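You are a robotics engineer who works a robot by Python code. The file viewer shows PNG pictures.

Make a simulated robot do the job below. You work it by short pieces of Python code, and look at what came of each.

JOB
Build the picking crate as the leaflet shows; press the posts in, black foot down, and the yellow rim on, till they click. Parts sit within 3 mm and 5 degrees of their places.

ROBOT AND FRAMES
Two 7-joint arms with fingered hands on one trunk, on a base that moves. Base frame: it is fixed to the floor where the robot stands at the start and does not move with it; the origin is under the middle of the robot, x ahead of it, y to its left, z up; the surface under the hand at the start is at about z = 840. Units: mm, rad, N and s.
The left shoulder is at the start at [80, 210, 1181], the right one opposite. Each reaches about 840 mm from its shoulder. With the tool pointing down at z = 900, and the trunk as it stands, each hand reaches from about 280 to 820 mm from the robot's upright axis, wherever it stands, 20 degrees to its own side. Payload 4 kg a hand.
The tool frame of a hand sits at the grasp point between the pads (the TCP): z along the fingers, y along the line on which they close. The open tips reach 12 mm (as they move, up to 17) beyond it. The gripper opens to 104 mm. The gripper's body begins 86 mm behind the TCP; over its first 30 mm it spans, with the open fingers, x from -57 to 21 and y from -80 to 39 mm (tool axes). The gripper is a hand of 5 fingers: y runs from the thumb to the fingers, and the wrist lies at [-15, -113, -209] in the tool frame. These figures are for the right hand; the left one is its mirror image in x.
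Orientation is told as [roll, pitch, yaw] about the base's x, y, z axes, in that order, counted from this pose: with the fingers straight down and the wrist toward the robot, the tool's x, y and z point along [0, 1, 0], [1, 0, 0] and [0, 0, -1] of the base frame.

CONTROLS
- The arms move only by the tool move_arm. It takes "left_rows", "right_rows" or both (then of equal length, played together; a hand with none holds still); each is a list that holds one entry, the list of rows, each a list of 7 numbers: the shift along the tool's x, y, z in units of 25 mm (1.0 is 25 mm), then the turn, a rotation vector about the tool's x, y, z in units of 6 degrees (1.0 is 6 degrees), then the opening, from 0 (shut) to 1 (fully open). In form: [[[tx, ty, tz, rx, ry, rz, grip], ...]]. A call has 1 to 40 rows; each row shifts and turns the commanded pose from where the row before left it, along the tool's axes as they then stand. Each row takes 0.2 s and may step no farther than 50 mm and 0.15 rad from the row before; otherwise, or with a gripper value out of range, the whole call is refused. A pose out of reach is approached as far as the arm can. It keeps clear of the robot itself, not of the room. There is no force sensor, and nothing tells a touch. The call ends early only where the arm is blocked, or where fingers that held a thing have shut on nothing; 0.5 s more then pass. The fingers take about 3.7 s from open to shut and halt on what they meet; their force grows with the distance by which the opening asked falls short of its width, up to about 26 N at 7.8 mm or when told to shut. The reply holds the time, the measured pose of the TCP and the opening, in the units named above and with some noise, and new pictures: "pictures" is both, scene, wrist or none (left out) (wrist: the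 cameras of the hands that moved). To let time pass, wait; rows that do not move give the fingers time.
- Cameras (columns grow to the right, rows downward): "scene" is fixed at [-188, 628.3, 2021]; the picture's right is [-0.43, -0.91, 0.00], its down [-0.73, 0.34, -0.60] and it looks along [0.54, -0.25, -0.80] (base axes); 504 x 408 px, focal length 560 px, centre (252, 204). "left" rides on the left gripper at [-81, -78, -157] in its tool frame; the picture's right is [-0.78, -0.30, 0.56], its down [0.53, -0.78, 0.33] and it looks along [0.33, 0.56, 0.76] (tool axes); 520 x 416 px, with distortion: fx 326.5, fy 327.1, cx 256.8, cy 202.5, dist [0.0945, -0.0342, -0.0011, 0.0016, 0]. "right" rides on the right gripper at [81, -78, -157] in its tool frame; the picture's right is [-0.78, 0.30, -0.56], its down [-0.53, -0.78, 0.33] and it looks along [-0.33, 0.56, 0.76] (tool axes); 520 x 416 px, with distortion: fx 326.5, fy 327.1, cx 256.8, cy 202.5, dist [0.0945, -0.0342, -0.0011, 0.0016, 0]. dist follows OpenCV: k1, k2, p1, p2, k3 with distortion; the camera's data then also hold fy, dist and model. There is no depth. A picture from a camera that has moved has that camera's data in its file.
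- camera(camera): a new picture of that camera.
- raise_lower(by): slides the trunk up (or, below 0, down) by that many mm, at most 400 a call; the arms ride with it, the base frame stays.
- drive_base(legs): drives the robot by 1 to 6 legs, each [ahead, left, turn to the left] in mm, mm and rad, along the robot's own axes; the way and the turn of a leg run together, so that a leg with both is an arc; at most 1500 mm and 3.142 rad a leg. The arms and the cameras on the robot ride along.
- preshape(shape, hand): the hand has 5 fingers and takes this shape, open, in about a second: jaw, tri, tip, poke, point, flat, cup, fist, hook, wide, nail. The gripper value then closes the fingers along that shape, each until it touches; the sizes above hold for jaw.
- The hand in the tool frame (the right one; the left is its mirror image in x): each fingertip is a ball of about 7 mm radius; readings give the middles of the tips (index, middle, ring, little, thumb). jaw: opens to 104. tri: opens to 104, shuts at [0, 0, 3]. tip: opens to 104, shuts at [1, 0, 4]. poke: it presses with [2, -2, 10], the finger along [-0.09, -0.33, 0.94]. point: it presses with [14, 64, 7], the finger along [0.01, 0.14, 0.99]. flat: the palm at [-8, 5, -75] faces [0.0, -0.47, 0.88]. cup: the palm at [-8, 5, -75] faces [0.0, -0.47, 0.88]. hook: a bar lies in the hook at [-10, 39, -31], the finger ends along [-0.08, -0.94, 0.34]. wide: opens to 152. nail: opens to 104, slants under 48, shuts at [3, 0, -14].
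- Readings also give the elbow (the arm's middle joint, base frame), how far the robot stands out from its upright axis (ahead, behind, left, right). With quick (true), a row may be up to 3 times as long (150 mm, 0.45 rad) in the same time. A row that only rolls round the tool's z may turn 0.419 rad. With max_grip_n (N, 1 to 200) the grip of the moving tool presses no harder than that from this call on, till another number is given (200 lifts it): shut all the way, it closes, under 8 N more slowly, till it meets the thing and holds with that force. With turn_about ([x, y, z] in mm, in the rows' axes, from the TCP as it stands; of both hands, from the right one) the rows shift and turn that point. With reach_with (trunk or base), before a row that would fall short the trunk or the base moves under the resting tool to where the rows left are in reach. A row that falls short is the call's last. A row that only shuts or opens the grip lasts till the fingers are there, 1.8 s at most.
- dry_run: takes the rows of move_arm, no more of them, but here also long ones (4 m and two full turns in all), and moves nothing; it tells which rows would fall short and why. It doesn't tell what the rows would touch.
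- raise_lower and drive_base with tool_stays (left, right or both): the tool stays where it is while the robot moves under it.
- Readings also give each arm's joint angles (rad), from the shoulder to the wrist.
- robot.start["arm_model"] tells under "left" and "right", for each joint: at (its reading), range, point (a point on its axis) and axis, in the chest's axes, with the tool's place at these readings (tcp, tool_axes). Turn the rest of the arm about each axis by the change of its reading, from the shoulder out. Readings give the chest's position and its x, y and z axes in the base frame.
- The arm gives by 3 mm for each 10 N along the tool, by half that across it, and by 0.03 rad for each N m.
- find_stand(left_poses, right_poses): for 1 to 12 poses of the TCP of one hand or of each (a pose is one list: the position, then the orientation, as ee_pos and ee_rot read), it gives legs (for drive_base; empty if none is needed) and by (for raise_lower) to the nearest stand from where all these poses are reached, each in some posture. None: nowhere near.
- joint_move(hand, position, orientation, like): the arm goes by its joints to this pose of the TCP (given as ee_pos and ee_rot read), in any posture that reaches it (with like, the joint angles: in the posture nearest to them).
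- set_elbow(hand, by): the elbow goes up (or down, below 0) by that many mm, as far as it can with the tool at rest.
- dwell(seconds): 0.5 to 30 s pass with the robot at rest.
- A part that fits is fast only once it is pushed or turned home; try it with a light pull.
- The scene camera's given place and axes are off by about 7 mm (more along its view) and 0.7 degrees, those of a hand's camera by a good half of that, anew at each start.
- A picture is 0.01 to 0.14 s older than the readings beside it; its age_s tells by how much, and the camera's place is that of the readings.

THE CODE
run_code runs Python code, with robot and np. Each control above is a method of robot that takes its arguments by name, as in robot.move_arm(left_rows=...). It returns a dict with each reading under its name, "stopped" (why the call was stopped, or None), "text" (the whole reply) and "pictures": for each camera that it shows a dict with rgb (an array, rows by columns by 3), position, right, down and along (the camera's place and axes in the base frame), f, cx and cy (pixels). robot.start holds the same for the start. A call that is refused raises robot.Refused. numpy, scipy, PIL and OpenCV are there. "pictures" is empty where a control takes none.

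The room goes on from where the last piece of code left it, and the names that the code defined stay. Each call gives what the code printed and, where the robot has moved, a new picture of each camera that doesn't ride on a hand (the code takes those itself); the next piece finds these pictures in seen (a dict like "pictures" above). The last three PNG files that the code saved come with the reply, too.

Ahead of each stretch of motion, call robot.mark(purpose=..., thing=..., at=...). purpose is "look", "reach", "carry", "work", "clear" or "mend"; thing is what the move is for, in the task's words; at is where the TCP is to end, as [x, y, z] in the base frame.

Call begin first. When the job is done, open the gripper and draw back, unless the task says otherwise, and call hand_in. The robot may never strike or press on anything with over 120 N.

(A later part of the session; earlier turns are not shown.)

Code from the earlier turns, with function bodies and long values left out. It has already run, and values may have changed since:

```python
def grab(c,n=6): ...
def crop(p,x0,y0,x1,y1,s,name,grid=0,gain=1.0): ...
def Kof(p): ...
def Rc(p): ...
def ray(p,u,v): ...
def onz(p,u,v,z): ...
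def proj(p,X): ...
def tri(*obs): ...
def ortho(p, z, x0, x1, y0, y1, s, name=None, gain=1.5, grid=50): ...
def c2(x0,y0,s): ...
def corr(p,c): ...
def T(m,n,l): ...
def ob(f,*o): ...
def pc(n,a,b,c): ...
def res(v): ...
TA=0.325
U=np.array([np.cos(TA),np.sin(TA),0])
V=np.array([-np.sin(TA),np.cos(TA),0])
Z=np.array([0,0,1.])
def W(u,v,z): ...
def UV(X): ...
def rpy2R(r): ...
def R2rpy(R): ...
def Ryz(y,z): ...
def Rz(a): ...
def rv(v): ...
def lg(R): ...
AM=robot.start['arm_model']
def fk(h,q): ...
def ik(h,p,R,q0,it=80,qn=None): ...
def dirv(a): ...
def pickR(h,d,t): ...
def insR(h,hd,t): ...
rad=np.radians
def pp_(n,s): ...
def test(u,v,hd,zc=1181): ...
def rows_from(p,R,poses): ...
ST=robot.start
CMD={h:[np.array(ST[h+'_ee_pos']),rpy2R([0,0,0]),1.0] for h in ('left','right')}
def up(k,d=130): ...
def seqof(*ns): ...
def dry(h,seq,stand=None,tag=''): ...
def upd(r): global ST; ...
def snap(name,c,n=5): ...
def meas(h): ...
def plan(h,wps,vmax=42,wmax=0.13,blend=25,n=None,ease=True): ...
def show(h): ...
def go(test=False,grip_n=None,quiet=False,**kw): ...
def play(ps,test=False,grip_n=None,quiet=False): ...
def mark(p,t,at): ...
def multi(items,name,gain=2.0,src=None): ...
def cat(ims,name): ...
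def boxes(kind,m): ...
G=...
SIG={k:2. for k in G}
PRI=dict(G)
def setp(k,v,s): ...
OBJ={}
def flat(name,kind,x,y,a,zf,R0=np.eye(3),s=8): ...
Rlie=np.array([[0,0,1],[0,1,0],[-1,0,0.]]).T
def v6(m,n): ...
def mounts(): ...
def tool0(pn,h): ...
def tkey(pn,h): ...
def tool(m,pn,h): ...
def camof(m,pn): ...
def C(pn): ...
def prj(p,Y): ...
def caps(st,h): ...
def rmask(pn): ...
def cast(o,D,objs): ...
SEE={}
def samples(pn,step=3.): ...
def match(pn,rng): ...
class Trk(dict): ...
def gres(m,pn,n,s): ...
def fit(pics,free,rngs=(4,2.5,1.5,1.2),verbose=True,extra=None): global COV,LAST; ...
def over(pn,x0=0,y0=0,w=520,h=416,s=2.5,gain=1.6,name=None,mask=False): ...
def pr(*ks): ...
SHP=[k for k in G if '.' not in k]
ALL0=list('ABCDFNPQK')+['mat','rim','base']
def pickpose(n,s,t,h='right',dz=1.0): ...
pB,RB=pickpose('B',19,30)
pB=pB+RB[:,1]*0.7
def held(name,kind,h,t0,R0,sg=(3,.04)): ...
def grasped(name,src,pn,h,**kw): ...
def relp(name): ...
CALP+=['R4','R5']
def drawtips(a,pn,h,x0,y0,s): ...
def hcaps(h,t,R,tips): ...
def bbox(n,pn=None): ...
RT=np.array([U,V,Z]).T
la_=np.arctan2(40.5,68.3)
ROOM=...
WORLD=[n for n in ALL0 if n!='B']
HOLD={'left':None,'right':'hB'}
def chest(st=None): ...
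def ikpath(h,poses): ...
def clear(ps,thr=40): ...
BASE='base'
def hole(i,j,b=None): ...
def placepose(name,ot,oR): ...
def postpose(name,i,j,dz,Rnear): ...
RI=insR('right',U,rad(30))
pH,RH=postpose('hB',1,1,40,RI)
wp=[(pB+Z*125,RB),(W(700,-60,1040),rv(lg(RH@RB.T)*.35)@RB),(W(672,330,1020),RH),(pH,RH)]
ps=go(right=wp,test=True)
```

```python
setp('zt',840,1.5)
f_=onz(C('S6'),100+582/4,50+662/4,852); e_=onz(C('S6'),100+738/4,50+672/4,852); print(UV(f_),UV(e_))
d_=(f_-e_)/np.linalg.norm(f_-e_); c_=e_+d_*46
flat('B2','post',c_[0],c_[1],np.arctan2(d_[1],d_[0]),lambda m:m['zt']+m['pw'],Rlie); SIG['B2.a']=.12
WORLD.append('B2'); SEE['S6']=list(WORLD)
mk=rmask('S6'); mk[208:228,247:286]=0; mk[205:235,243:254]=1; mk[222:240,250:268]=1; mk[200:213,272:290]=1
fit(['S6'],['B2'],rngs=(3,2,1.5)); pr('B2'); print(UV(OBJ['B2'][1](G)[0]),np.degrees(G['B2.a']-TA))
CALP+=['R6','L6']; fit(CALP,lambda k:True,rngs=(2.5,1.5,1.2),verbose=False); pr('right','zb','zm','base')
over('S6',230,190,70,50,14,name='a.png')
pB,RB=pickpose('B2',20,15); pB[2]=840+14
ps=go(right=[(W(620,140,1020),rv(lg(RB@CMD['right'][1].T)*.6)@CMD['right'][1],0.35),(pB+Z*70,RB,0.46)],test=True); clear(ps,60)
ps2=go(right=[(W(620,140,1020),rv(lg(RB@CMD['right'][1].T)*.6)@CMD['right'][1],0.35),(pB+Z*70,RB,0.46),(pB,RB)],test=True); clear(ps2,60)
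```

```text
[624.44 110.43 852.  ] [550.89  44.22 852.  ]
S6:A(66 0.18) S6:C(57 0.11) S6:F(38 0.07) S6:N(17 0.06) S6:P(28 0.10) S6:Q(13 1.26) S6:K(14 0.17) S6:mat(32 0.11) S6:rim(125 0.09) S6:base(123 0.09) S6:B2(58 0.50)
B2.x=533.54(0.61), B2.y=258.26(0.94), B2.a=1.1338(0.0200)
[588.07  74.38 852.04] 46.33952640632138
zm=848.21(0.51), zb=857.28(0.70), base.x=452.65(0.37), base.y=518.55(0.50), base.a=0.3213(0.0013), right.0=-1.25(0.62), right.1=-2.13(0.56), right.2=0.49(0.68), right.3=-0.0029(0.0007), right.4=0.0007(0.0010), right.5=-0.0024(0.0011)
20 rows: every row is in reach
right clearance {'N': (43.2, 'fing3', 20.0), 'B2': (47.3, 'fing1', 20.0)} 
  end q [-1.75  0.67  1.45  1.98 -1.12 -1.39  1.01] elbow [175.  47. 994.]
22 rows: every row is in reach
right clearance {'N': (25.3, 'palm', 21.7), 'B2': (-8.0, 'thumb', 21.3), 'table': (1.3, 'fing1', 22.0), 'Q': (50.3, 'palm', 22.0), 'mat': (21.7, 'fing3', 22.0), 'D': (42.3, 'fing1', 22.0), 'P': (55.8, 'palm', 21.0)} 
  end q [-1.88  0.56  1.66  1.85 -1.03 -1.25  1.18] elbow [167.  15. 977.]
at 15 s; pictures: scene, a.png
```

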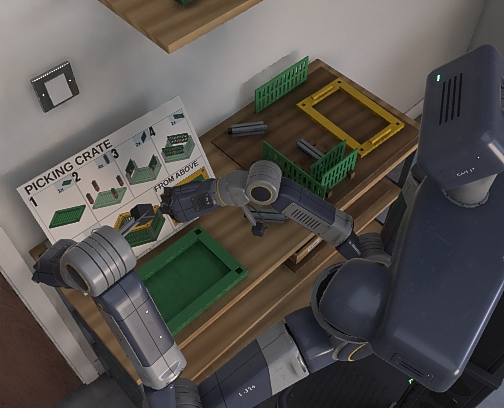

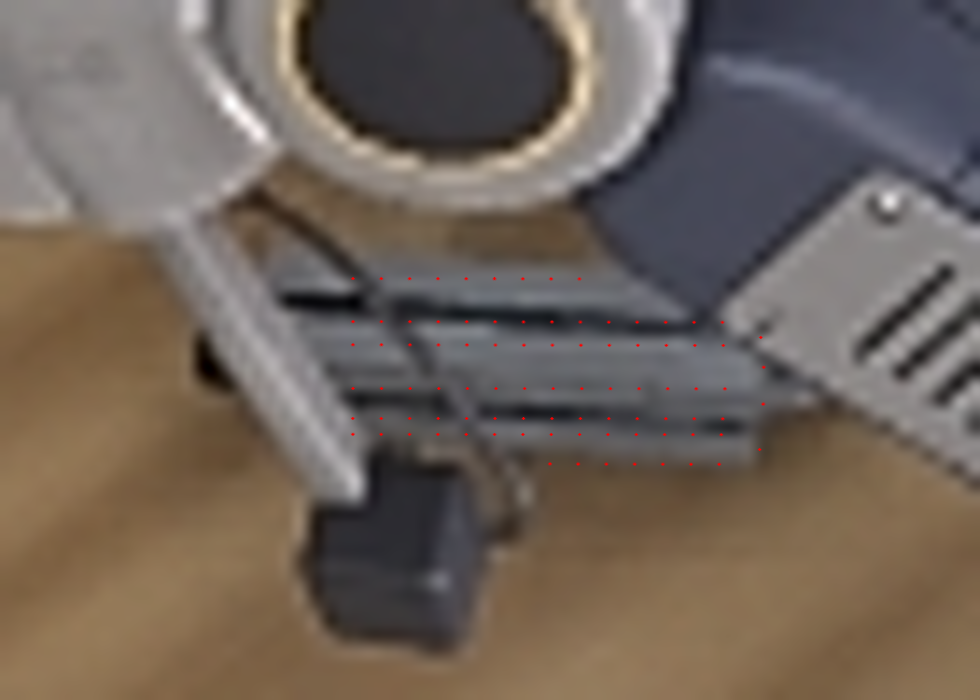

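```python
G['B2.a']=TA+rad(42); G['B2.x']+=3
pB,RB=pickpose('B2',20,15); pB[2]=840+14
mark('mend','first post',pB)
go(right=[(W(620,140,1020),rv(lg(RB@CMD['right'][1].T)*.6)@CMD['right'][1],0.35),(pB+Z*70,RB,0.46)])
snap('R7','right',8); snap('S7','scene',5)
for k in('R7','S7'): SEE[k]=list(WORLD)
fit(['R7','S7'],['B2'],rngs=(6,4,3,2,1.5)); pr('B2')
over('R7',name='a.png',s=2.5);
```

```text
right t 20.0 stop None UV [575.5  58.9 923.5] err [ 0.2 -0.5 -0.5] rot mrad [ 8. -3. -5.] gap 46.7 elbow [192.  30. 973.] chest z 1230.4 
  q [-1.714, 0.572, 1.339, 1.967, -1.101, -1.51, 1.131] 
  tips [[9.0, 31.3, 4.4], [-9.2, 31.2, 4.3], [-25.2, -6.3, -55.9], [-36.4, -8.5, -62.8], [-0.3, -30.3, 3.0]]
R7:A(168 0.09) R7:C(70 0.18) R7:D(191 0.17) R7:F(28 0.25) R7:N(68 0.14) R7:P(50 0.23) R7:Q(28 0.43) R7:K(11 0.51) R7:mat(92 0.46) R7:rim(292 0.32) R7:B2(220 0.12) S7:A(66 0.18) S7:C(52 0.09) S7:D(7 0.08) S7:F(38 0.08) S7:N(16 0.12) S7:P(22 0.13) S7:Q(9 1.27) S7:K(8 0.10) S7:mat(37 0.12) S7:rim(128 0.09) S7:base(125 0.10) S7:B2(67 0.17)
B2.x=536.81(0.06), B2.y=256.23(0.09), B2.a=1.0451(0.0017)
at 20 s; pictures: scene, a.png
```

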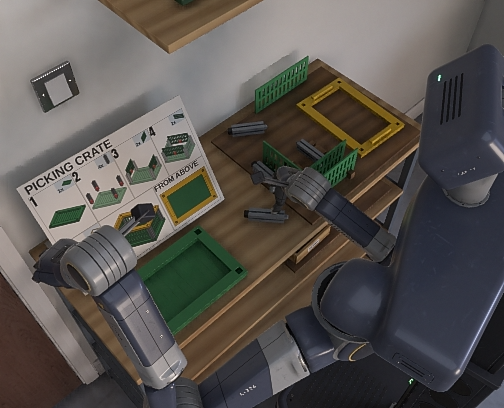

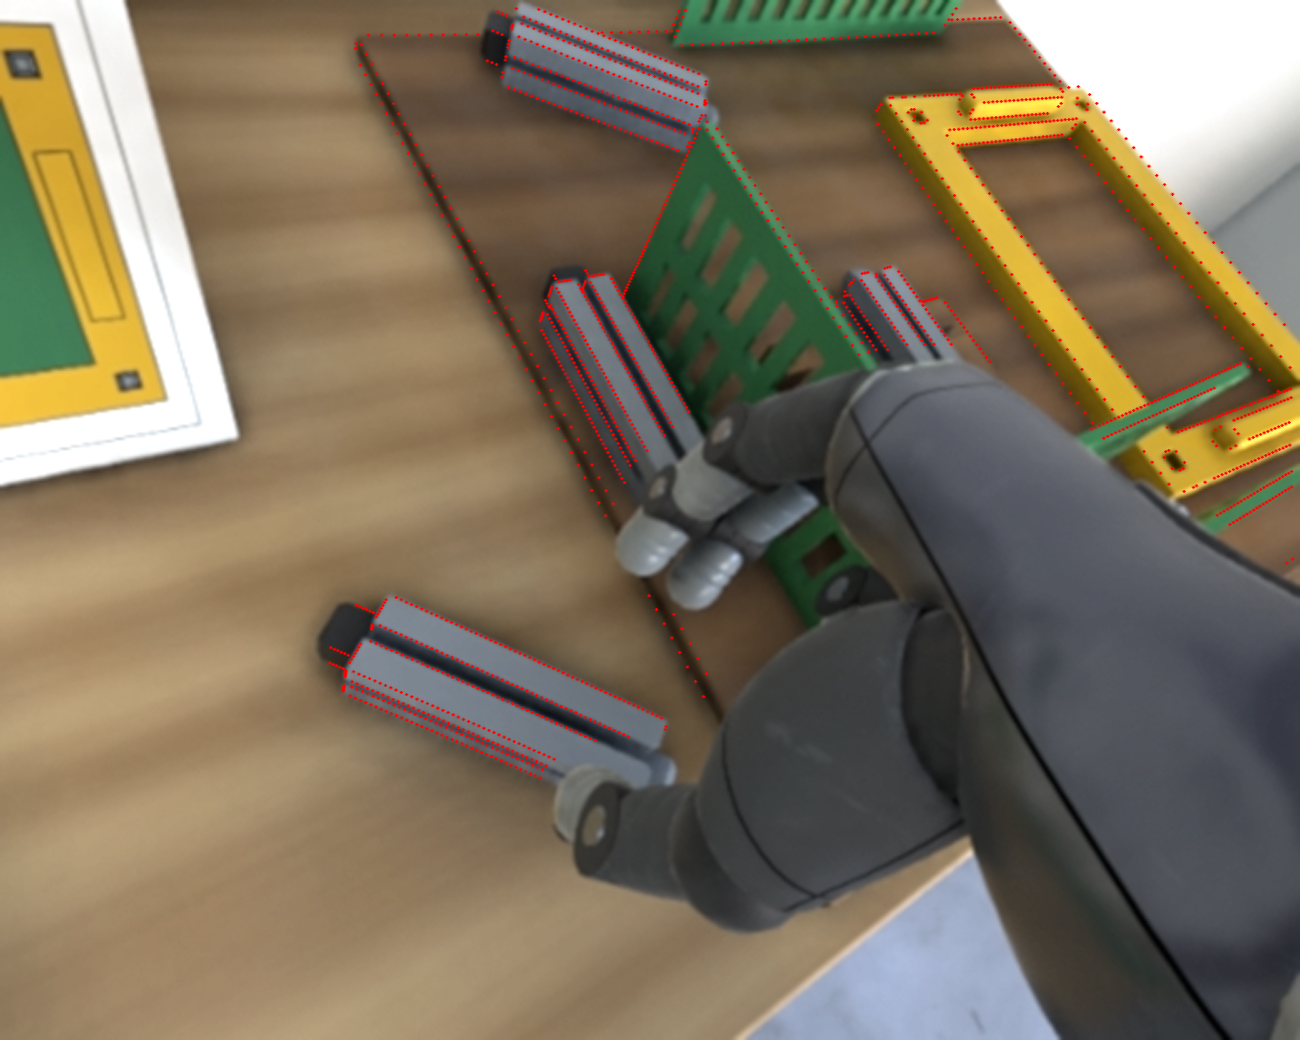

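```python
SIG['zt']=3
CALP+=['R7','S7']; fit(CALP,lambda k:True,rngs=(2,1.5,1.2),verbose=False); pr('right','zb','zm','zt','B2','mt')
pB,RB=pickpose('B2',19,15); pB[2]=G['zt']+14.6; pB=pB+RB[:,1]*1.2
go(right=[(pB+Z*35,RB,0.44),(pB,RB,0.40)],vmax=30)
play({'right':[(pB,RB,0.0)]},grip_n=10)
snap('R8','right',6)
WORLD.remove('B2'); SEE['R8']=WORLD+['~B2']; fit(['R8'],['T'],rngs=(3,2),verbose=False)
grasped('hB2','B2','R8','right'); SEE['R8']=WORLD+['hB2']
def tipmid(h):
    T_=np.array(ST[h+'_fingertips']); return ((T_[0,1]+T_[1,1])/2+T_[4,1])/2
G['hB2.1']=tipmid('right')-relp('hB2')[0][1]
fit(['R8'],['hB2'],rngs=(5,4,3,2,1.5))
def inhand(n,h='right'):
    t,R=relp(n); pr(n); print('  t',t,'tips in part frame',[(R.T@(np.array(ST[h+'_fingertips'][i])-t)).round(1) for i in(0,1,4)])
inhand('hB2')
def reheld(new,old,h='right',**kw): held(new,OBJ[old][0],h,*relp(old),**kw); HOLD[h]=new
play({'right':[(pB+Z*6,RB,0.0),(pB+Z*12,RB,0.0)]})
snap('R9','right',6); reheld('hB3','hB2'); SEE['R9']=WORLD+['hB3']; fit(['R9'],['hB3','T'],rngs=(5,4,3,2,1.5)); inhand('hB3')
cat([over('R8',110,150,200,170,4),over('R9',110,150,200,170,4)],'a.png')
```

```text
mt=9.09(0.38), zm=848.33(0.46), zb=857.25(0.59), right.0=-1.12(0.51), right.1=-2.25(0.39), right.2=0.31(0.56), right.3=-0.0031(0.0006), right.4=0.0006(0.0008), right.5=-0.0028(0.0009), zt=839.16(0.78), B2.x=537.07(0.43), B2.y=255.98(0.39), B2.a=1.0472(0.0020)
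right t 21.9 stop None UV [577.1  56.6 854.8] err [ 0.6 -0.4  1. ] rot mrad [ 1. -2. -0.] gap 42.5 elbow [197. -34. 948.] chest z 1230.0 
  q [-1.869, 0.363, 1.468, 1.845, -0.946, -1.459, 1.368] 
  tips [[8.6, 28.7, 4.4], [-9.7, 28.2, 2.7], [-25.2, -6.3, -55.9], [-36.4, -8.5, -62.8], [-0.3, -28.9, 3.2]]
right t 23.8 stop None UV [577.2  56.7 854.7] err [ 0.7 -0.3  0.9] rot mrad [ 1. -1. -0.] gap 21.5 elbow [197. -34. 948.] chest z 1230.0 
  q [-1.869, 0.363, 1.468, 1.845, -0.946, -1.459, 1.367] 
  tips [[8.1, 17.2, 3.8], [-8.8, 16.5, 3.5], [-25.9, -6.9, -61.0], [-35.5, -6.9, -67.2], [-0.3, -16.4, 3.2]]
R8:D(285 0.07) R8:N(80 0.06) R8:P(22 0.12) R8:mat(41 0.47) R8:rim(135 0.14) R8:hB2(263 0.07)
hB2.0=-0.25(0.11), hB2.1=1.44(0.28), hB2.2=-0.52(0.64), hB2.3=-0.0072(0.0058), hB2.4=0.0002(0.0099), hB2.5=0.0004(0.0050)
  t [18.28 -0.06  7.71] tips in part frame [array([  1. , -17.3,  10.8]), array([ -3.1, -16.6,  27.2]), array([-0.3, 16.3, 19.2])]
right t 24.7 stop None UV [575.1  57.3 865.6] err [-1.4  0.3 -0.2] rot mrad [ 1. -2. -0.] gap 21.6 elbow [204. -35. 948.] chest z 1230.5 
  q [-1.815, 0.339, 1.381, 1.869, -0.929, -1.518, 1.36] 
  tips [[8.1, 17.2, 3.8], [-8.8, 16.5, 3.5], [-24.9, -6.0, -64.7], [-37.1, -5.7, -69.9], [-0.3, -16.4, 3.2]]
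R9:A(15 0.05) R9:C(27 0.10) R9:D(259 0.07) R9:N(100 0.09) R9:P(36 0.08) R9:Q(5 0.14) R9:K(31 0.13) R9:mat(45 0.42) R9:rim(180 0.18) R9:hB3(256 0.06)
hB3.0=0.03(0.11), hB3.1=-0.11(0.28), hB3.2=-0.01(0.67), hB3.3=0.0003(0.0047), hB3.4=0.0024(0.0105), hB3.5=-0.0007(0.0048)
  t [18.33 -0.19  7.65] tips in part frame [array([  0.9, -17.4,  10.8]), array([ -3.1, -16.7,  27.3]), array([-0.4, 16.2, 19.2])]
at 25 s; pictures: scene, a.png
```

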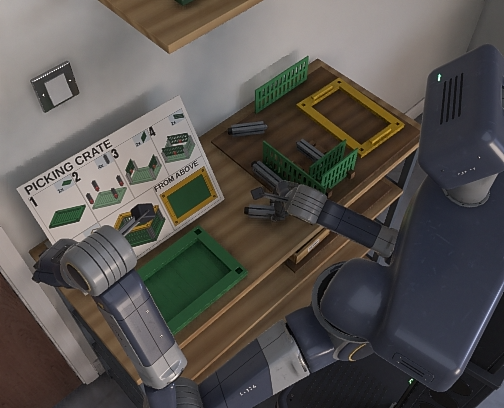

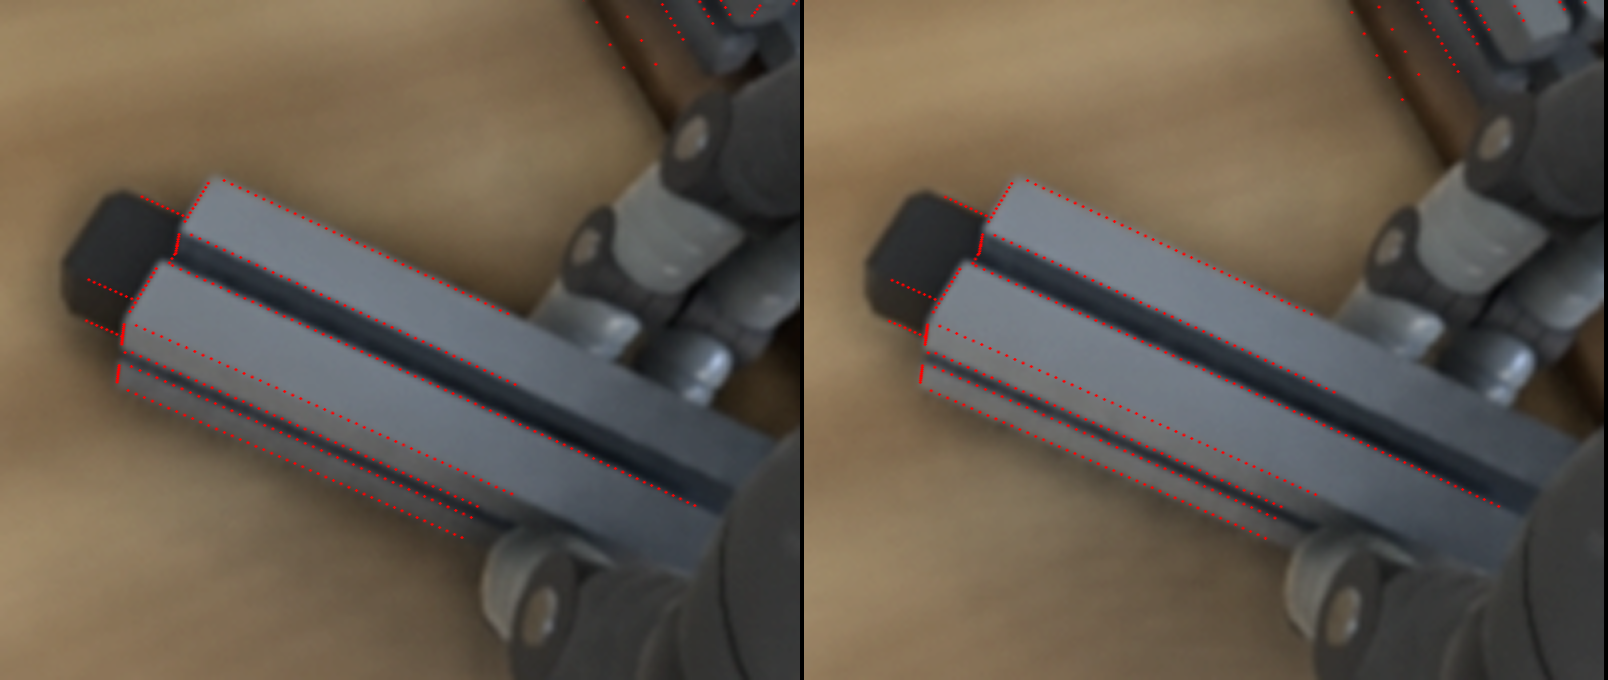

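```python
RI=insR('right',U,rad(15))
pH,RH=postpose('hB3',1,1,36,RI); print(UV(pH))
def sl_(Ra,Rb,s): return rv(lg(Rb@Ra.T)*s)@Ra
print(np.degrees(np.linalg.norm(lg(RH@RB.T))))
wp=[(pB+Z*70+V*10,RB),(W(630,200,985),sl_(RB,RH,.5)),(W(665,400,985),RH),(pH,RH)]
ps=go(right=wp+[(pH-Z*36,RH)],test=True); clear(ps)
ps=go(right=wp,test=True); clear(ps)
```

```text
[667.4  461.88 958.46]
150.6571814494312
26 rows: every row is in reach
right clearance {'table': (19.6, 'fing1', 0.3), 'table*': (6.3, 'held', 26.0), 'N': (26.8, 'palm', 0.3), 'mat': (33.7, 'fing1', 0.3), 'mat*': (24.1, 'held', 0.3), 'base*': (0.0, 'held', 25.3), 'base': (7.7, 'cam', 26.0), 'leaflet*': (29.5, 'held', 26.0)} 
  end q [-1.07  0.86  0.35  0.56 -1.7  -0.42  0.1 ] elbow [ 320.   91. 1022.]
25 rows: every row is in reach
right clearance {'table': (19.7, 'fing1', 0.3), 'table*': (17.5, 'held', 0.3), 'N': (26.8, 'palm', 0.3), 'mat': (33.7, 'fing1', 0.3), 'mat*': (24.1, 'held', 0.3), 'base*': (25.0, 'held', 25.0)} 
  end q [-1.13  0.88  0.46  0.69 -1.51 -0.4  -0.2 ] elbow [ 306.   97. 1025.]
at 25 s; pictures: scene
```

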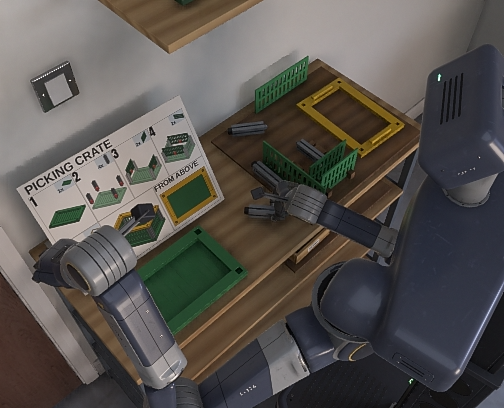

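```python
mark('carry','first post',postpose('hB3',1,1,0,RI)[0])
play(ps)
snap('R10','right',8); snap('L10','left',6); snap('S10','scene',5)
reheld('hB4','hB3')
for k in('R10','L10','S10'): SEE[k]=WORLD+['hB4']
fit(['R10'],['hB4'],rngs=(5,4,3,2)); inhand('hB4')
over('R10',name='a.png'); cat([over('L10',340,100,180,220,4),over('S10',100,200,160,150,5)],'b.png')
```

```text
right t 30.2 stop None UV [667.7 460.3 958.9] err [ 0.3 -1.6  0.4] rot mrad [-0. -1. -4.] gap 21.5 elbow [ 308.   93. 1017.] chest z 1229.8 
  q [-1.127, 0.846, 0.417, 0.744, -1.433, -0.429, -0.241] 
  tips [[8.1, 17.2, 3.8], [-8.8, 16.5, 3.5], [-24.5, -3.8, -66.0], [-37.4, -5.3, -70.8], [-0.3, -16.4, 3.2]]
R10:base(190 1.04) R10:hB4(265 0.08)
hB4.0=-0.01(0.10), hB4.1=-0.02(0.30), hB4.2=0.12(0.72), hB4.3=-0.0025(0.0045), hB4.4=0.0159(0.0134), hB4.5=-0.0007(0.0057)
  t [18.44 -0.2   7.48] tips in part frame [array([  0.9, -17.4,  10.9]), array([ -2.9, -16.7,  27.4]), array([-0.2, 16.2, 19.2])]
at 30 s; pictures: scene, a.png, b.png
```

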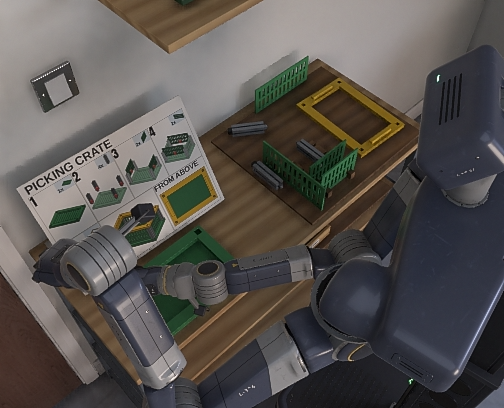

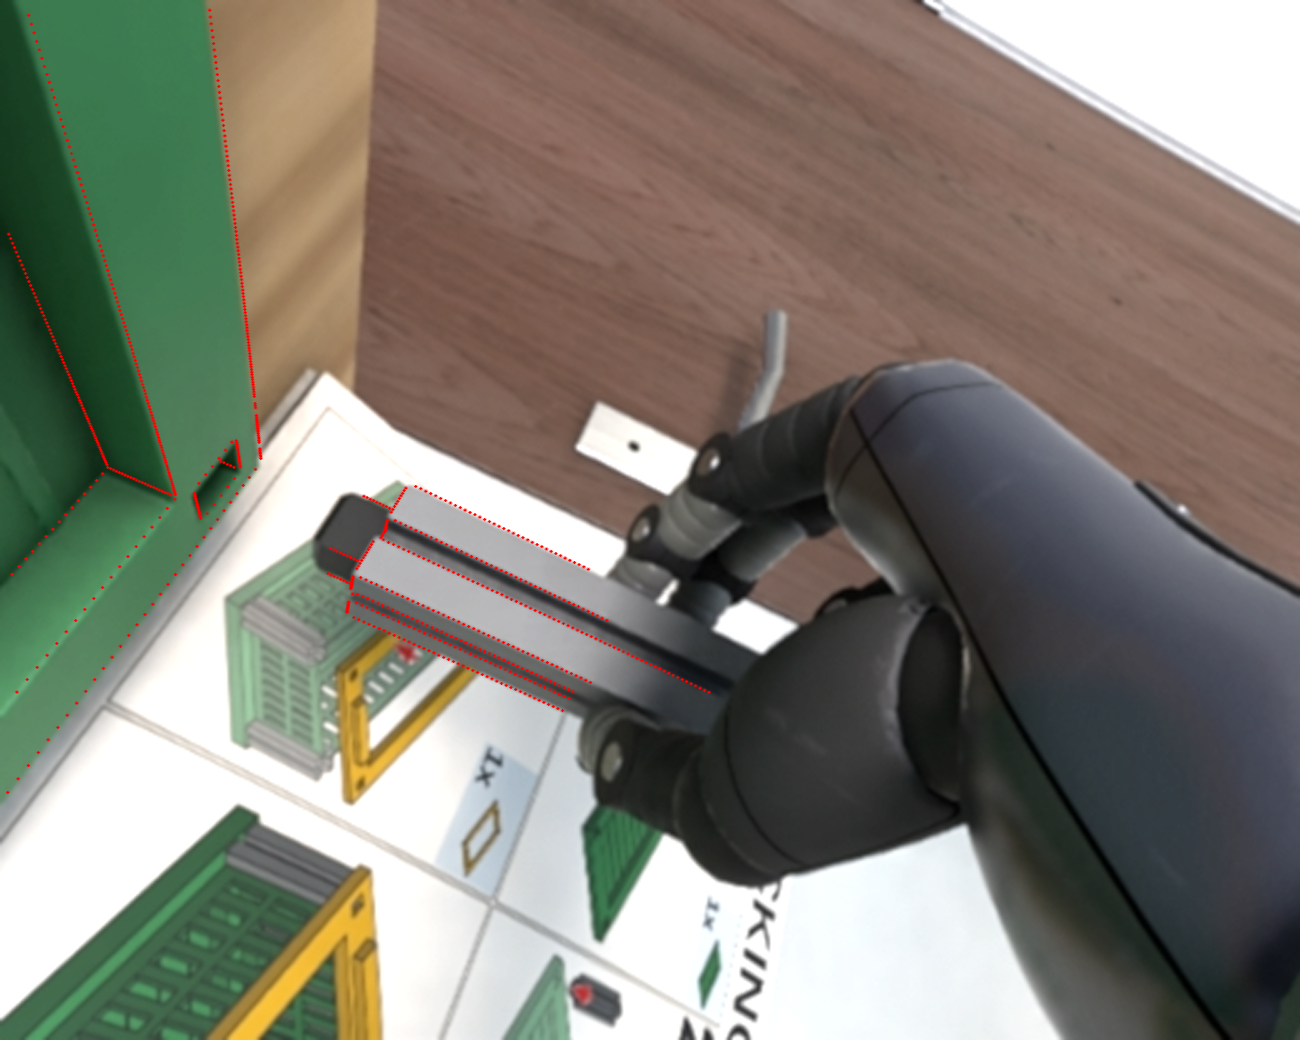

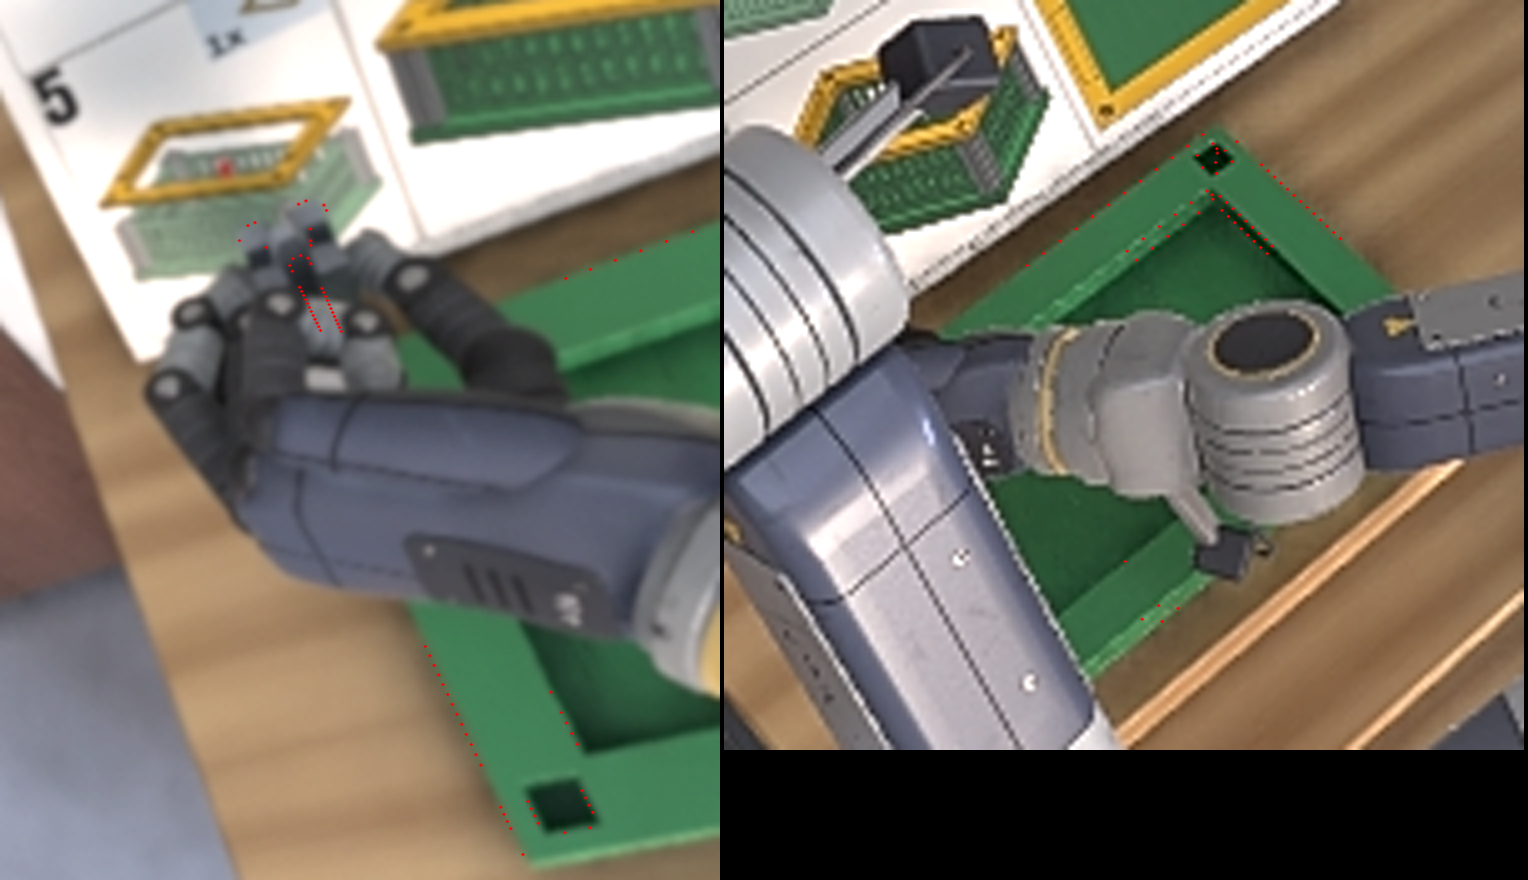

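```python
for k in('R8','R9','R10','L10','S10'): SEE[k]=WORLD+['hB3']
def ontable(m):
    t,R=OBJ['hB3'][1](m,'R8'); return np.array([(t[2]-m['zt']-12)/.3,R[2,1]/.01,R[2,2]/.01])
EXTRA=[ontable]
CALP+=['R8','R9','R10','L10']; fit(CALP,lambda k:True,rngs=(3,2,1.5,1.2),verbose=False); pr('right','left','zb','zm','zt','base','hB3',tkey('R10','right')); pr(*SHP)
fit(['R10','L10'],['T'],rngs=(1.2,),extra=[])
def postoff(name,pn,i,j):
    t,R=OBJ[name][1](G,pn); hp,Rb=hole(i,j); b=t-R[:,2]*G['pl']; w=min([lg(R@(Rb@Rz(k*np.pi/2)).T) for k in range(4)],key=np.linalg.norm)
    print('shoulder off',UV(b-hp),'foot tip off',UV(b-R[:,2]*12-hp),'rot',UV(w)*1000); return b-hp,w
postoff('hB3','R10',1,1); inhand('hB3')
over('R10',55,160,130,100,10,name='a.png');
```

```text
zm=848.40(0.39), zb=857.43(0.41), base.x=452.83(0.27), base.y=518.38(0.29), base.a=0.3213(0.0009), left.0=-3.32(0.94), left.1=0.50(0.73), left.2=-6.07(0.72), left.3=0.0051(0.0013), left.4=0.0028(0.0018), left.5=-0.0023(0.0010), right.0=-1.09(0.41), right.1=-2.80(0.28), right.2=0.65(0.45), right.3=-0.0035(0.0005), right.4=0.0001(0.0006), right.5=-0.0035(0.0007), zt=839.61(0.53), hB3.0=0.27(0.29), hB3.1=0.35(0.31), hB3.2=-0.06(0.55), hB3.3=0.0024(0.0028), hB3.4=0.0009(0.0055), hB3.5=0.0016(0.0027), Tr30.2.0=-0.37(0.34), Tr30.2.1=0.41(0.33), Tr30.2.2=-0.09(0.31), Tr30.2.3=0.0005(0.0009), Tr30.2.4=0.0001(0.0008), Tr30.2.5=-0.0001(0.0009)
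pw=12.0186(0.0183), gw=2.56(0.02), pl=45.46(0.08), fw=7.02(0.05), fl=11.00(2.00), qw=4.51(0.06), ql=9.00(2.00), ha=114.95(0.10), hb=75.00(0.10), bo=14.89(0.08), bi=11.92(0.08), bh=7.39(0.08), bt=16.95(0.67), bd=13.15(0.19), ro=14.84(0.11), ri=11.82(0.10), rh=5.28(0.21), rt=11.68(0.11), hl=40.81(0.76), hw=5.21(0.11), hh=10.65(0.25), LL=108.40(0.20), SL=68.46(0.16), th=2.04(0.04), PH=90.01(0.13), mw=192.01(0.26), ml=229.24(0.26), mt=8.55(0.27), kl=77.82(0.12), kw=45.05(0.07), kb=7.74(0.06), kh=21.61(0.17), zm=848.40(0.39), zb=857.43(0.41), ebh=-0.29(0.03), ebs=-0.06(0.02)
R10:base(243 0.15) R10:hB3(256 0.17) L10:base(28 0.06) L10:hB3(15 0.38)
shoulder off [-0.61  1.09 35.7 ] foot tip off [-0.58  1.13 23.7 ] rot [ 3.15 -2.52 -7.82]
hB3.0=0.27(0.00), hB3.1=0.35(0.00), hB3.2=-0.06(0.00), hB3.3=0.0024(0.0000), hB3.4=0.0009(0.0000), hB3.5=0.0016(0.0000)
  t [18.56  0.3   7.63] tips in part frame [array([  0.9, -16.9,  11. ]), array([ -3.2, -16.3,  27.4]), array([-0.5, 16.6, 19.4])]
at 30 s; pictures: a.png
```

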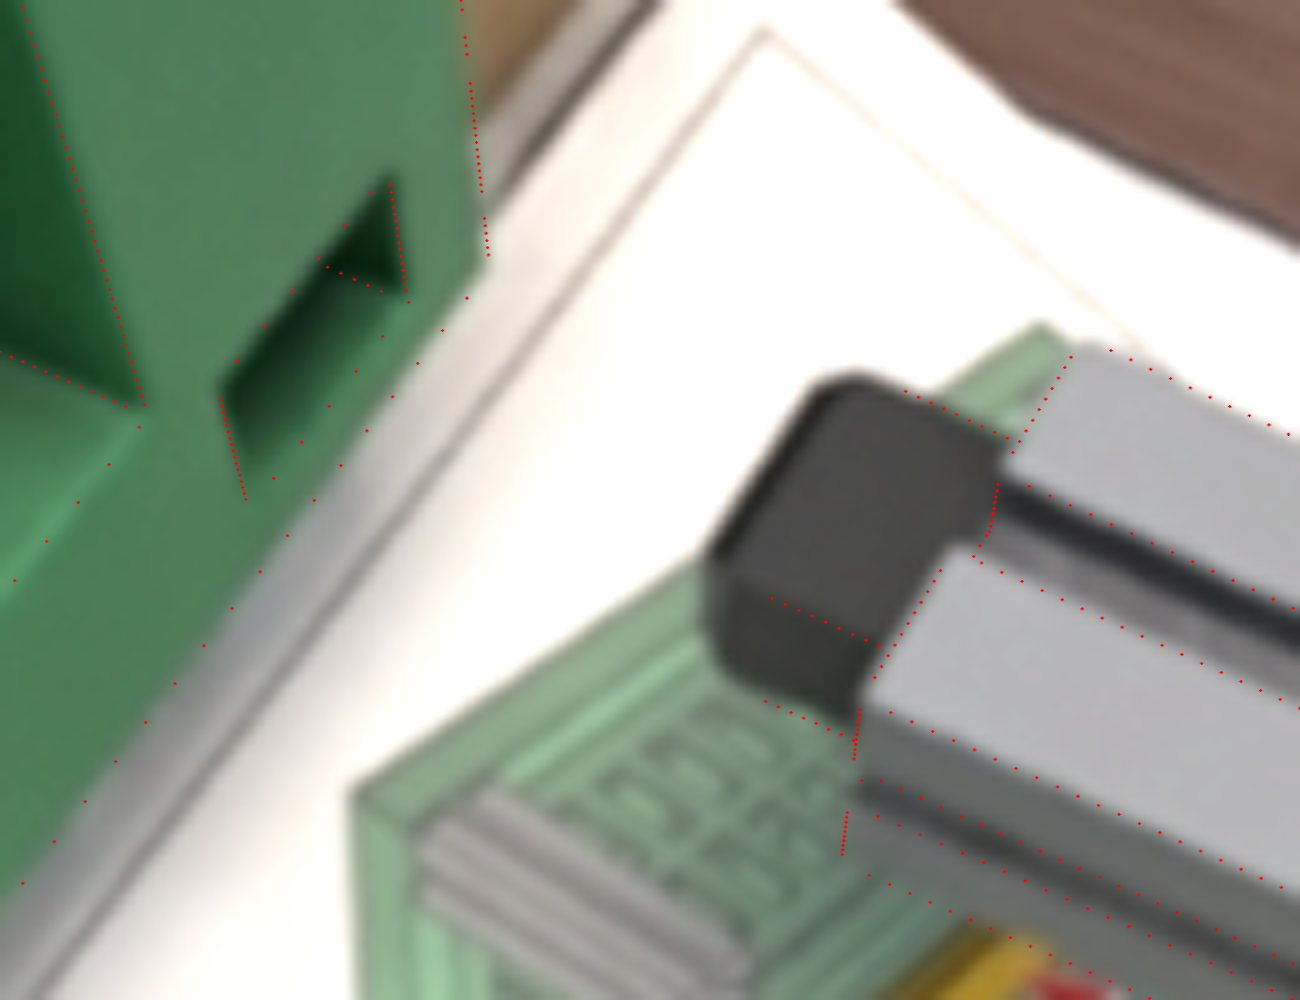

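```python
G['fl']=PRI['fl']=13; EXTRA=[]
NP=[10]
def look(*cs,n=5,extra=()):
    NP[0]+=1; out=[]
    for c in cs:
        k=c[0].upper()+str(NP[0]); snap(k,c,n); SEE[k]=WORLD+[x for x in HOLD.values() if x]+list(extra); out.append(k)
    return out
HOLD['right']='hB3'
p,R=postpose('hB3',1,1,15.5,RI)
go(right=[(p,R)],vmax=12)
pn,=look('right'); reheld('hB5','hB3',sg=(.5,.01)); SEE[pn]=WORLD+['hB5']; fit([pn],['T','hB5'],rngs=(3,2,1.5)); off,w=postoff('hB5',pn,1,1); inhand('hB5')
over(pn,55,160,160,130,7,name='a.png');
```

```text
right t 31.5 stop None UV [666.5 461.4 940.1] err [-1.   0.3  1.8] rot mrad [ 0. -3.  2.] gap 21.5 elbow [ 312.   89. 1015.] chest z 1229.9 
  q [-1.103, 0.829, 0.375, 0.7, -1.501, -0.415, -0.129] 
  tips [[8.1, 17.2, 3.8], [-8.8, 16.5, 3.5], [-24.5, -3.8, -66.0], [-37.4, -5.3, -70.8], [-0.3, -16.4, 3.2]]
R11:base(336 0.18) R11:hB5(262 0.07)
shoulder off [-1.62  0.9  17.34] foot tip off [-1.6   0.93  5.34] rot [ 2.28 -1.11 11.67]
hB5.0=0.12(0.08), hB5.1=-0.20(0.16), hB5.2=0.10(0.36), hB5.3=-0.0097(0.0040), hB5.4=0.0018(0.0070), hB5.5=-0.0011(0.0034)
  t [18.7   0.15  7.69] tips in part frame [array([  0.8, -17.1,  11.2]), array([ -3.3, -16.4,  27.6]), array([-0.3, 16.5, 19.6])]
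at 32 s; pictures: scene, a.png
```

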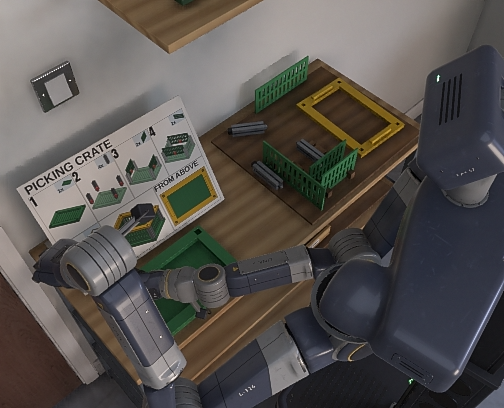

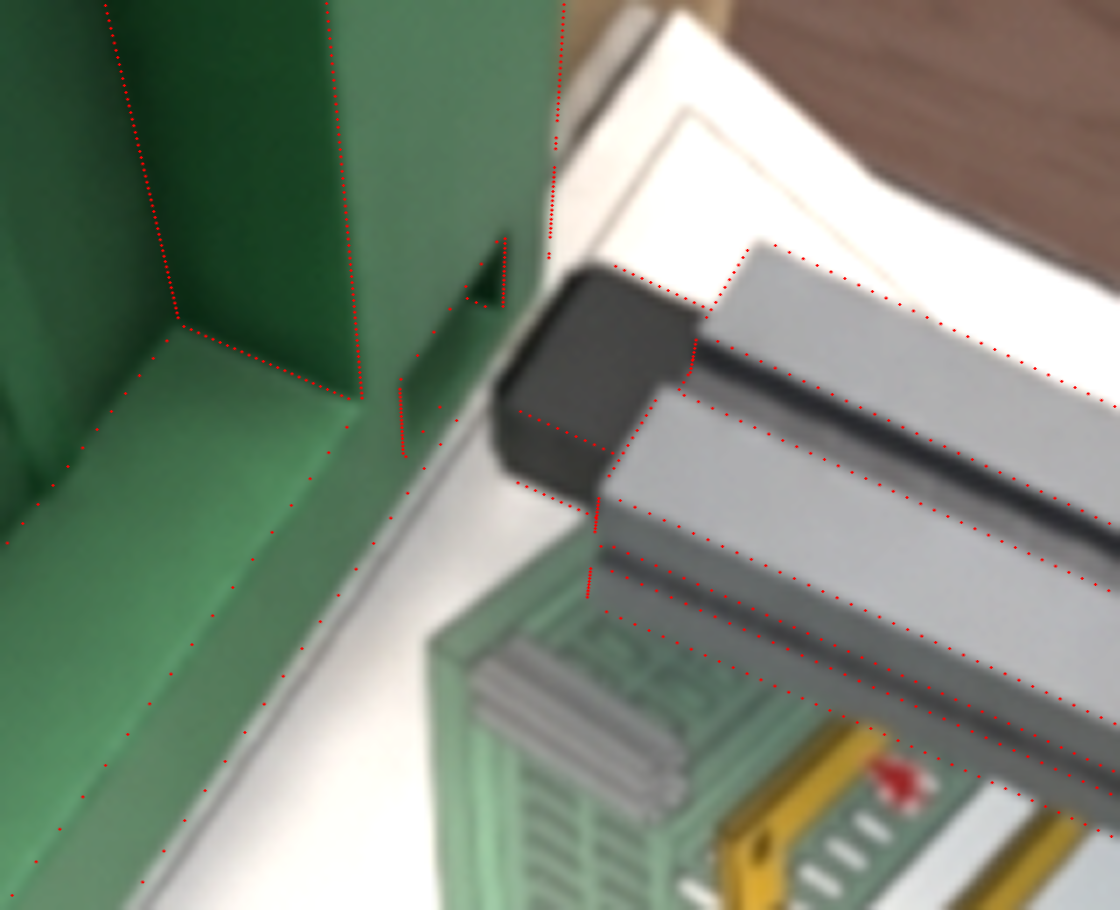

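```python
def rel(h,*ds,g=None,**kw):
    p,R,g0=CMD[h]; out=[]
    for d in ds: p=p+W(*d); out.append((p,R,g0 if g is None else g))
    return play({h:out},**kw)
def chk(old,i,j,sg=(1,.02),rngs=(4,3,2,1.5),more=()):
    pn,=look('right'); nm='h%d'%NP[0]; reheld(nm,old,sg=sg); SEE[pn]=WORLD+[nm]; fit([pn],['T',nm,*more],rngs=rngs); o=postoff(nm,pn,i,j); inhand(nm); return pn,nm,o
rel('right',(1.4,-.8,-2),(0,0,-4),(0,0,-4))
pn,nm,o=chk('hB5',1,1)
over(pn,55,160,160,130,7,name='a.png');
```

```text
right t 32.4 stop None UV [668.7 459.6 930.1] err [-0.2 -0.7  1.8] rot mrad [ 0. -3.  2.] gap 21.5 elbow [ 316.   84. 1014.] chest z 1229.9 
  q [-1.084, 0.822, 0.346, 0.672, -1.546, -0.414, -0.054] 
  tips [[8.1, 17.2, 3.8], [-8.8, 16.5, 3.5], [-24.5, -3.8, -66.0], [-37.4, -5.3, -70.8], [-0.3, -16.4, 3.2]]
R12:base(383 0.18) R12:h12(265 0.07)
shoulder off [-0.03 -0.29  6.9 ] foot tip off [-0.05 -0.15 -5.09] rot [11.83  1.36 11.84]
h12.0=0.08(0.10), h12.1=-0.04(0.22), h12.2=-0.07(0.51), h12.3=-0.0035(0.0044), h12.4=0.0030(0.0077), h12.5=0.0075(0.0038)
  t [18.8   0.28  7.56] tips in part frame [array([  0.6, -17.1,  11.1]), array([ -3.4, -16.5,  27.5]), array([-0.4, 16.4, 19.8])]
at 32 s; pictures: scene, a.png
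```

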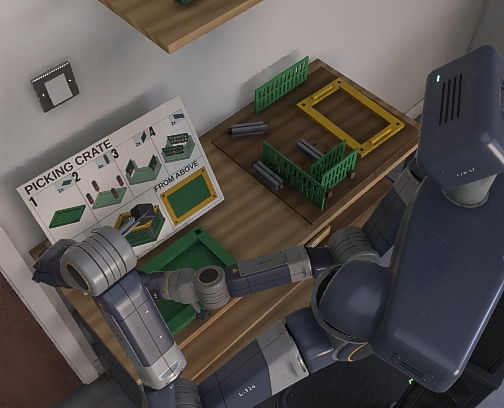

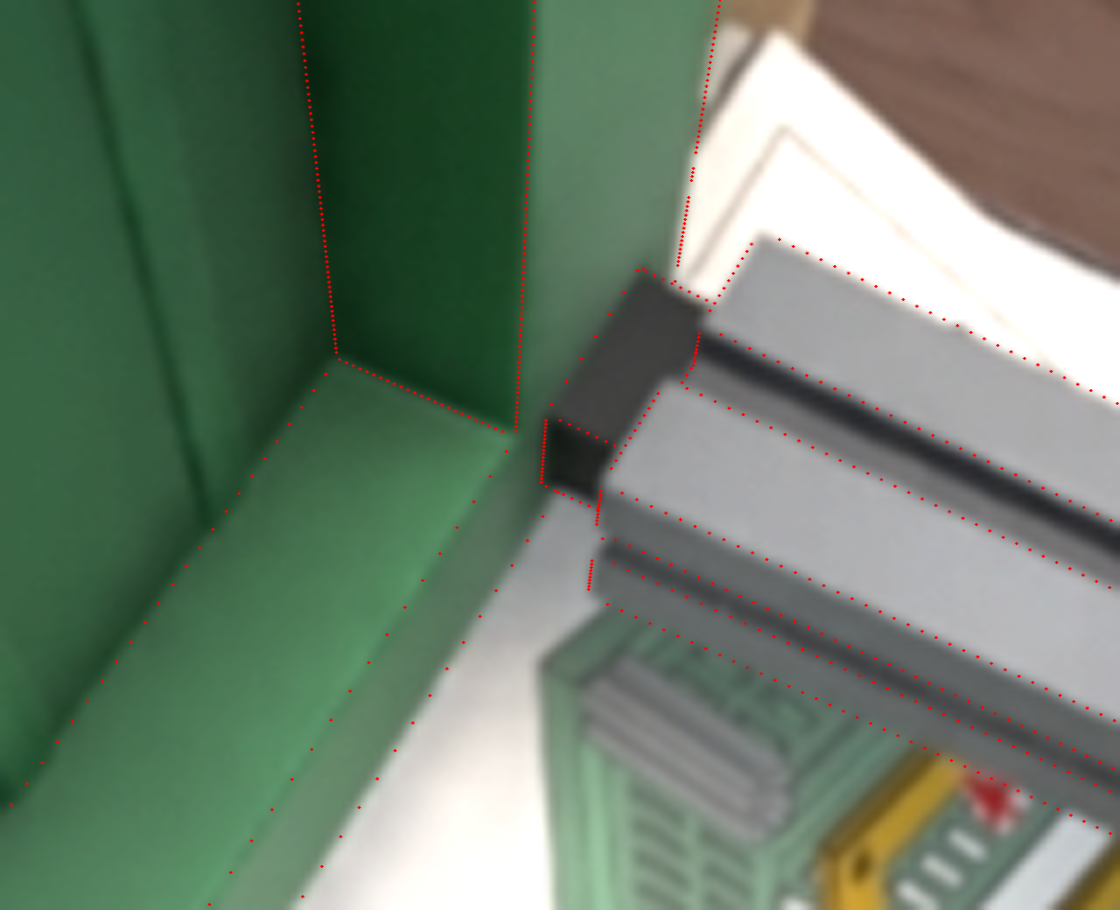

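```python
mark('work','first post',CMD['right'][0]-Z*10)
rel('right',(0,0,-3.5),(0,0,-3.5),(0,0,-3))
pn,nm,o=chk(nm,1,1,sg=(2,.03),rngs=(6,4,3,2,1.5))
over(pn,55,160,260,170,5,name='a.png');
```

```text
right t 33.4 stop None UV [668.5 460.2 923.6] err [-0.4 -0.1  5.3] rot mrad [ 4. -6.  3.] gap 21.6 elbow [ 321.   84. 1011.] chest z 1230.0 
  q [-1.065, 0.824, 0.305, 0.634, -1.6, -0.417, 0.035] 
  tips [[8.1, 17.2, 3.8], [-8.8, 16.5, 3.5], [-24.5, -3.8, -66.0], [-37.4, -5.3, -70.8], [-0.7, -16.7, 3.2]]
R13:base(431 0.21) R13:h13(243 0.07)
shoulder off [-0.    0.11  0.13] foot tip off [  0.05   0.14 -11.87] rot [ 2.65 -4.73 13.33]
h13.0=-0.74(0.12), h13.1=-0.04(0.31), h13.2=-0.66(0.73), h13.3=0.0030(0.0051), h13.4=-0.0029(0.0139), h13.5=-0.0109(0.0060)
  t [18.04  0.01  6.95] tips in part frame [array([  0.2, -17.2,  10.4]), array([ -3.9, -16.5,  26.8]), array([-0.9, 16.7, 19.1])]
at 33 s; pictures: scene, a.png
```

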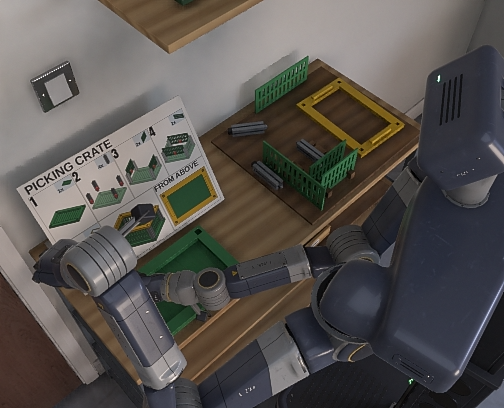

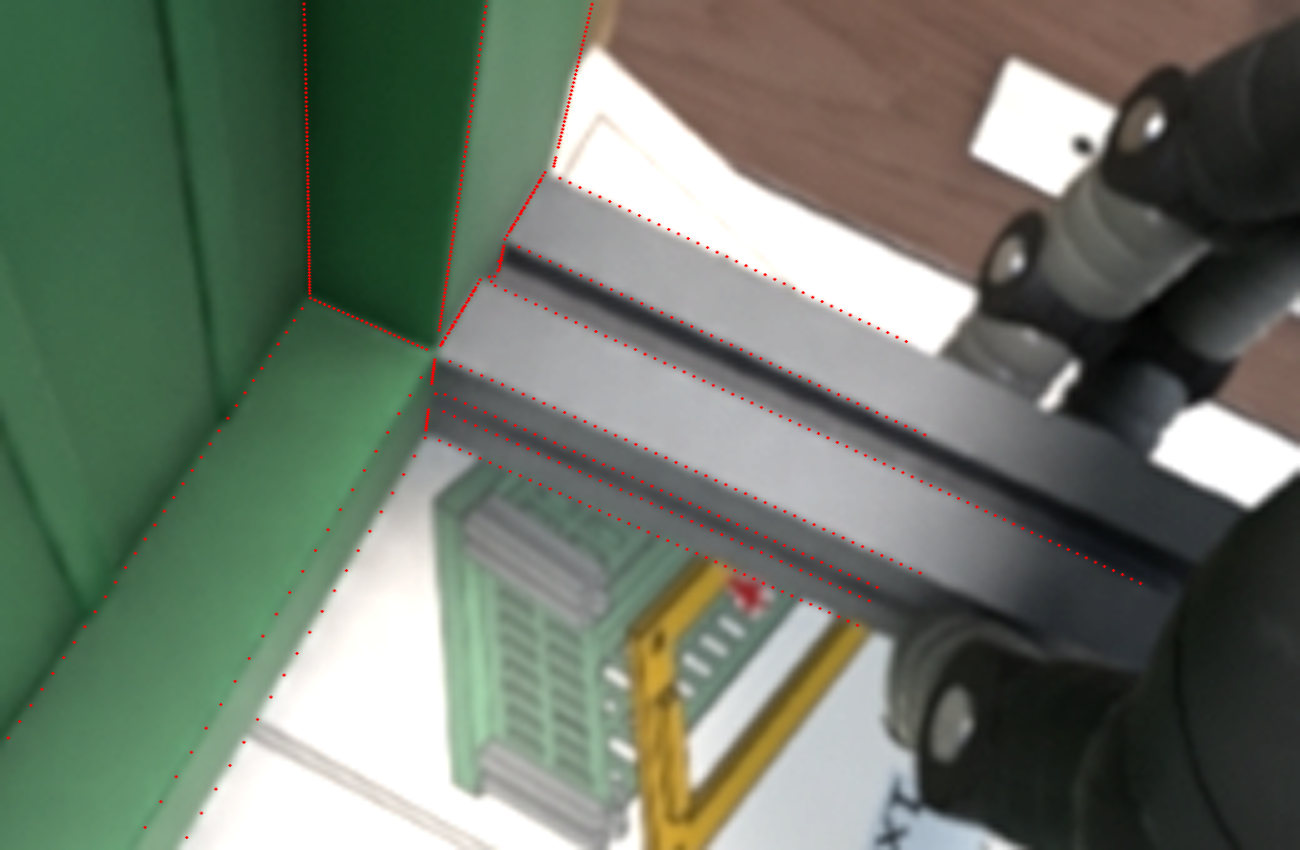

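```python
rel('right',(0,0,5),(0,0,4.5))
pn,nm,o=chk(nm,1,1,sg=(1,.02),rngs=(4,3,2,1.5))
cat([over('R13',55,160,150,150,5),over(pn,55,160,150,150,5)],'a.png')
```

```text
right t 34.3 stop None UV [668.5 459.  929. ] err [-0.4 -1.4  1.2] rot mrad [ 3. -3.  2.] gap 21.6 elbow [ 319.   86. 1010.] chest z 1229.2 
  q [-1.08, 0.82, 0.337, 0.668, -1.546, -0.414, -0.047] 
  tips [[8.1, 17.2, 3.8], [-8.8, 16.5, 3.5], [-24.5, -3.8, -66.0], [-37.4, -5.3, -70.8], [1.1, -16.9, 3.2]]
R14:base(40 0.23) R14:h14(243 0.07)
shoulder off [0.67 0.13 5.01] foot tip off [ 0.69  0.36 -6.99] rot [18.68 -1.64 12.94]
h14.0=1.06(0.10), h14.1=-0.09(0.24), h14.2=0.41(0.56), h14.3=-0.0049(0.0049), h14.4=-0.0013(0.0112), h14.5=0.0173(0.0050)
  t [19.09  0.27  7.39] tips in part frame [array([  0.3, -17.2,  11.2]), array([ -3.8, -16.7,  27.6]), array([-0.3, 16.8, 18.8])]
at 34 s; pictures: scene, a.png
```

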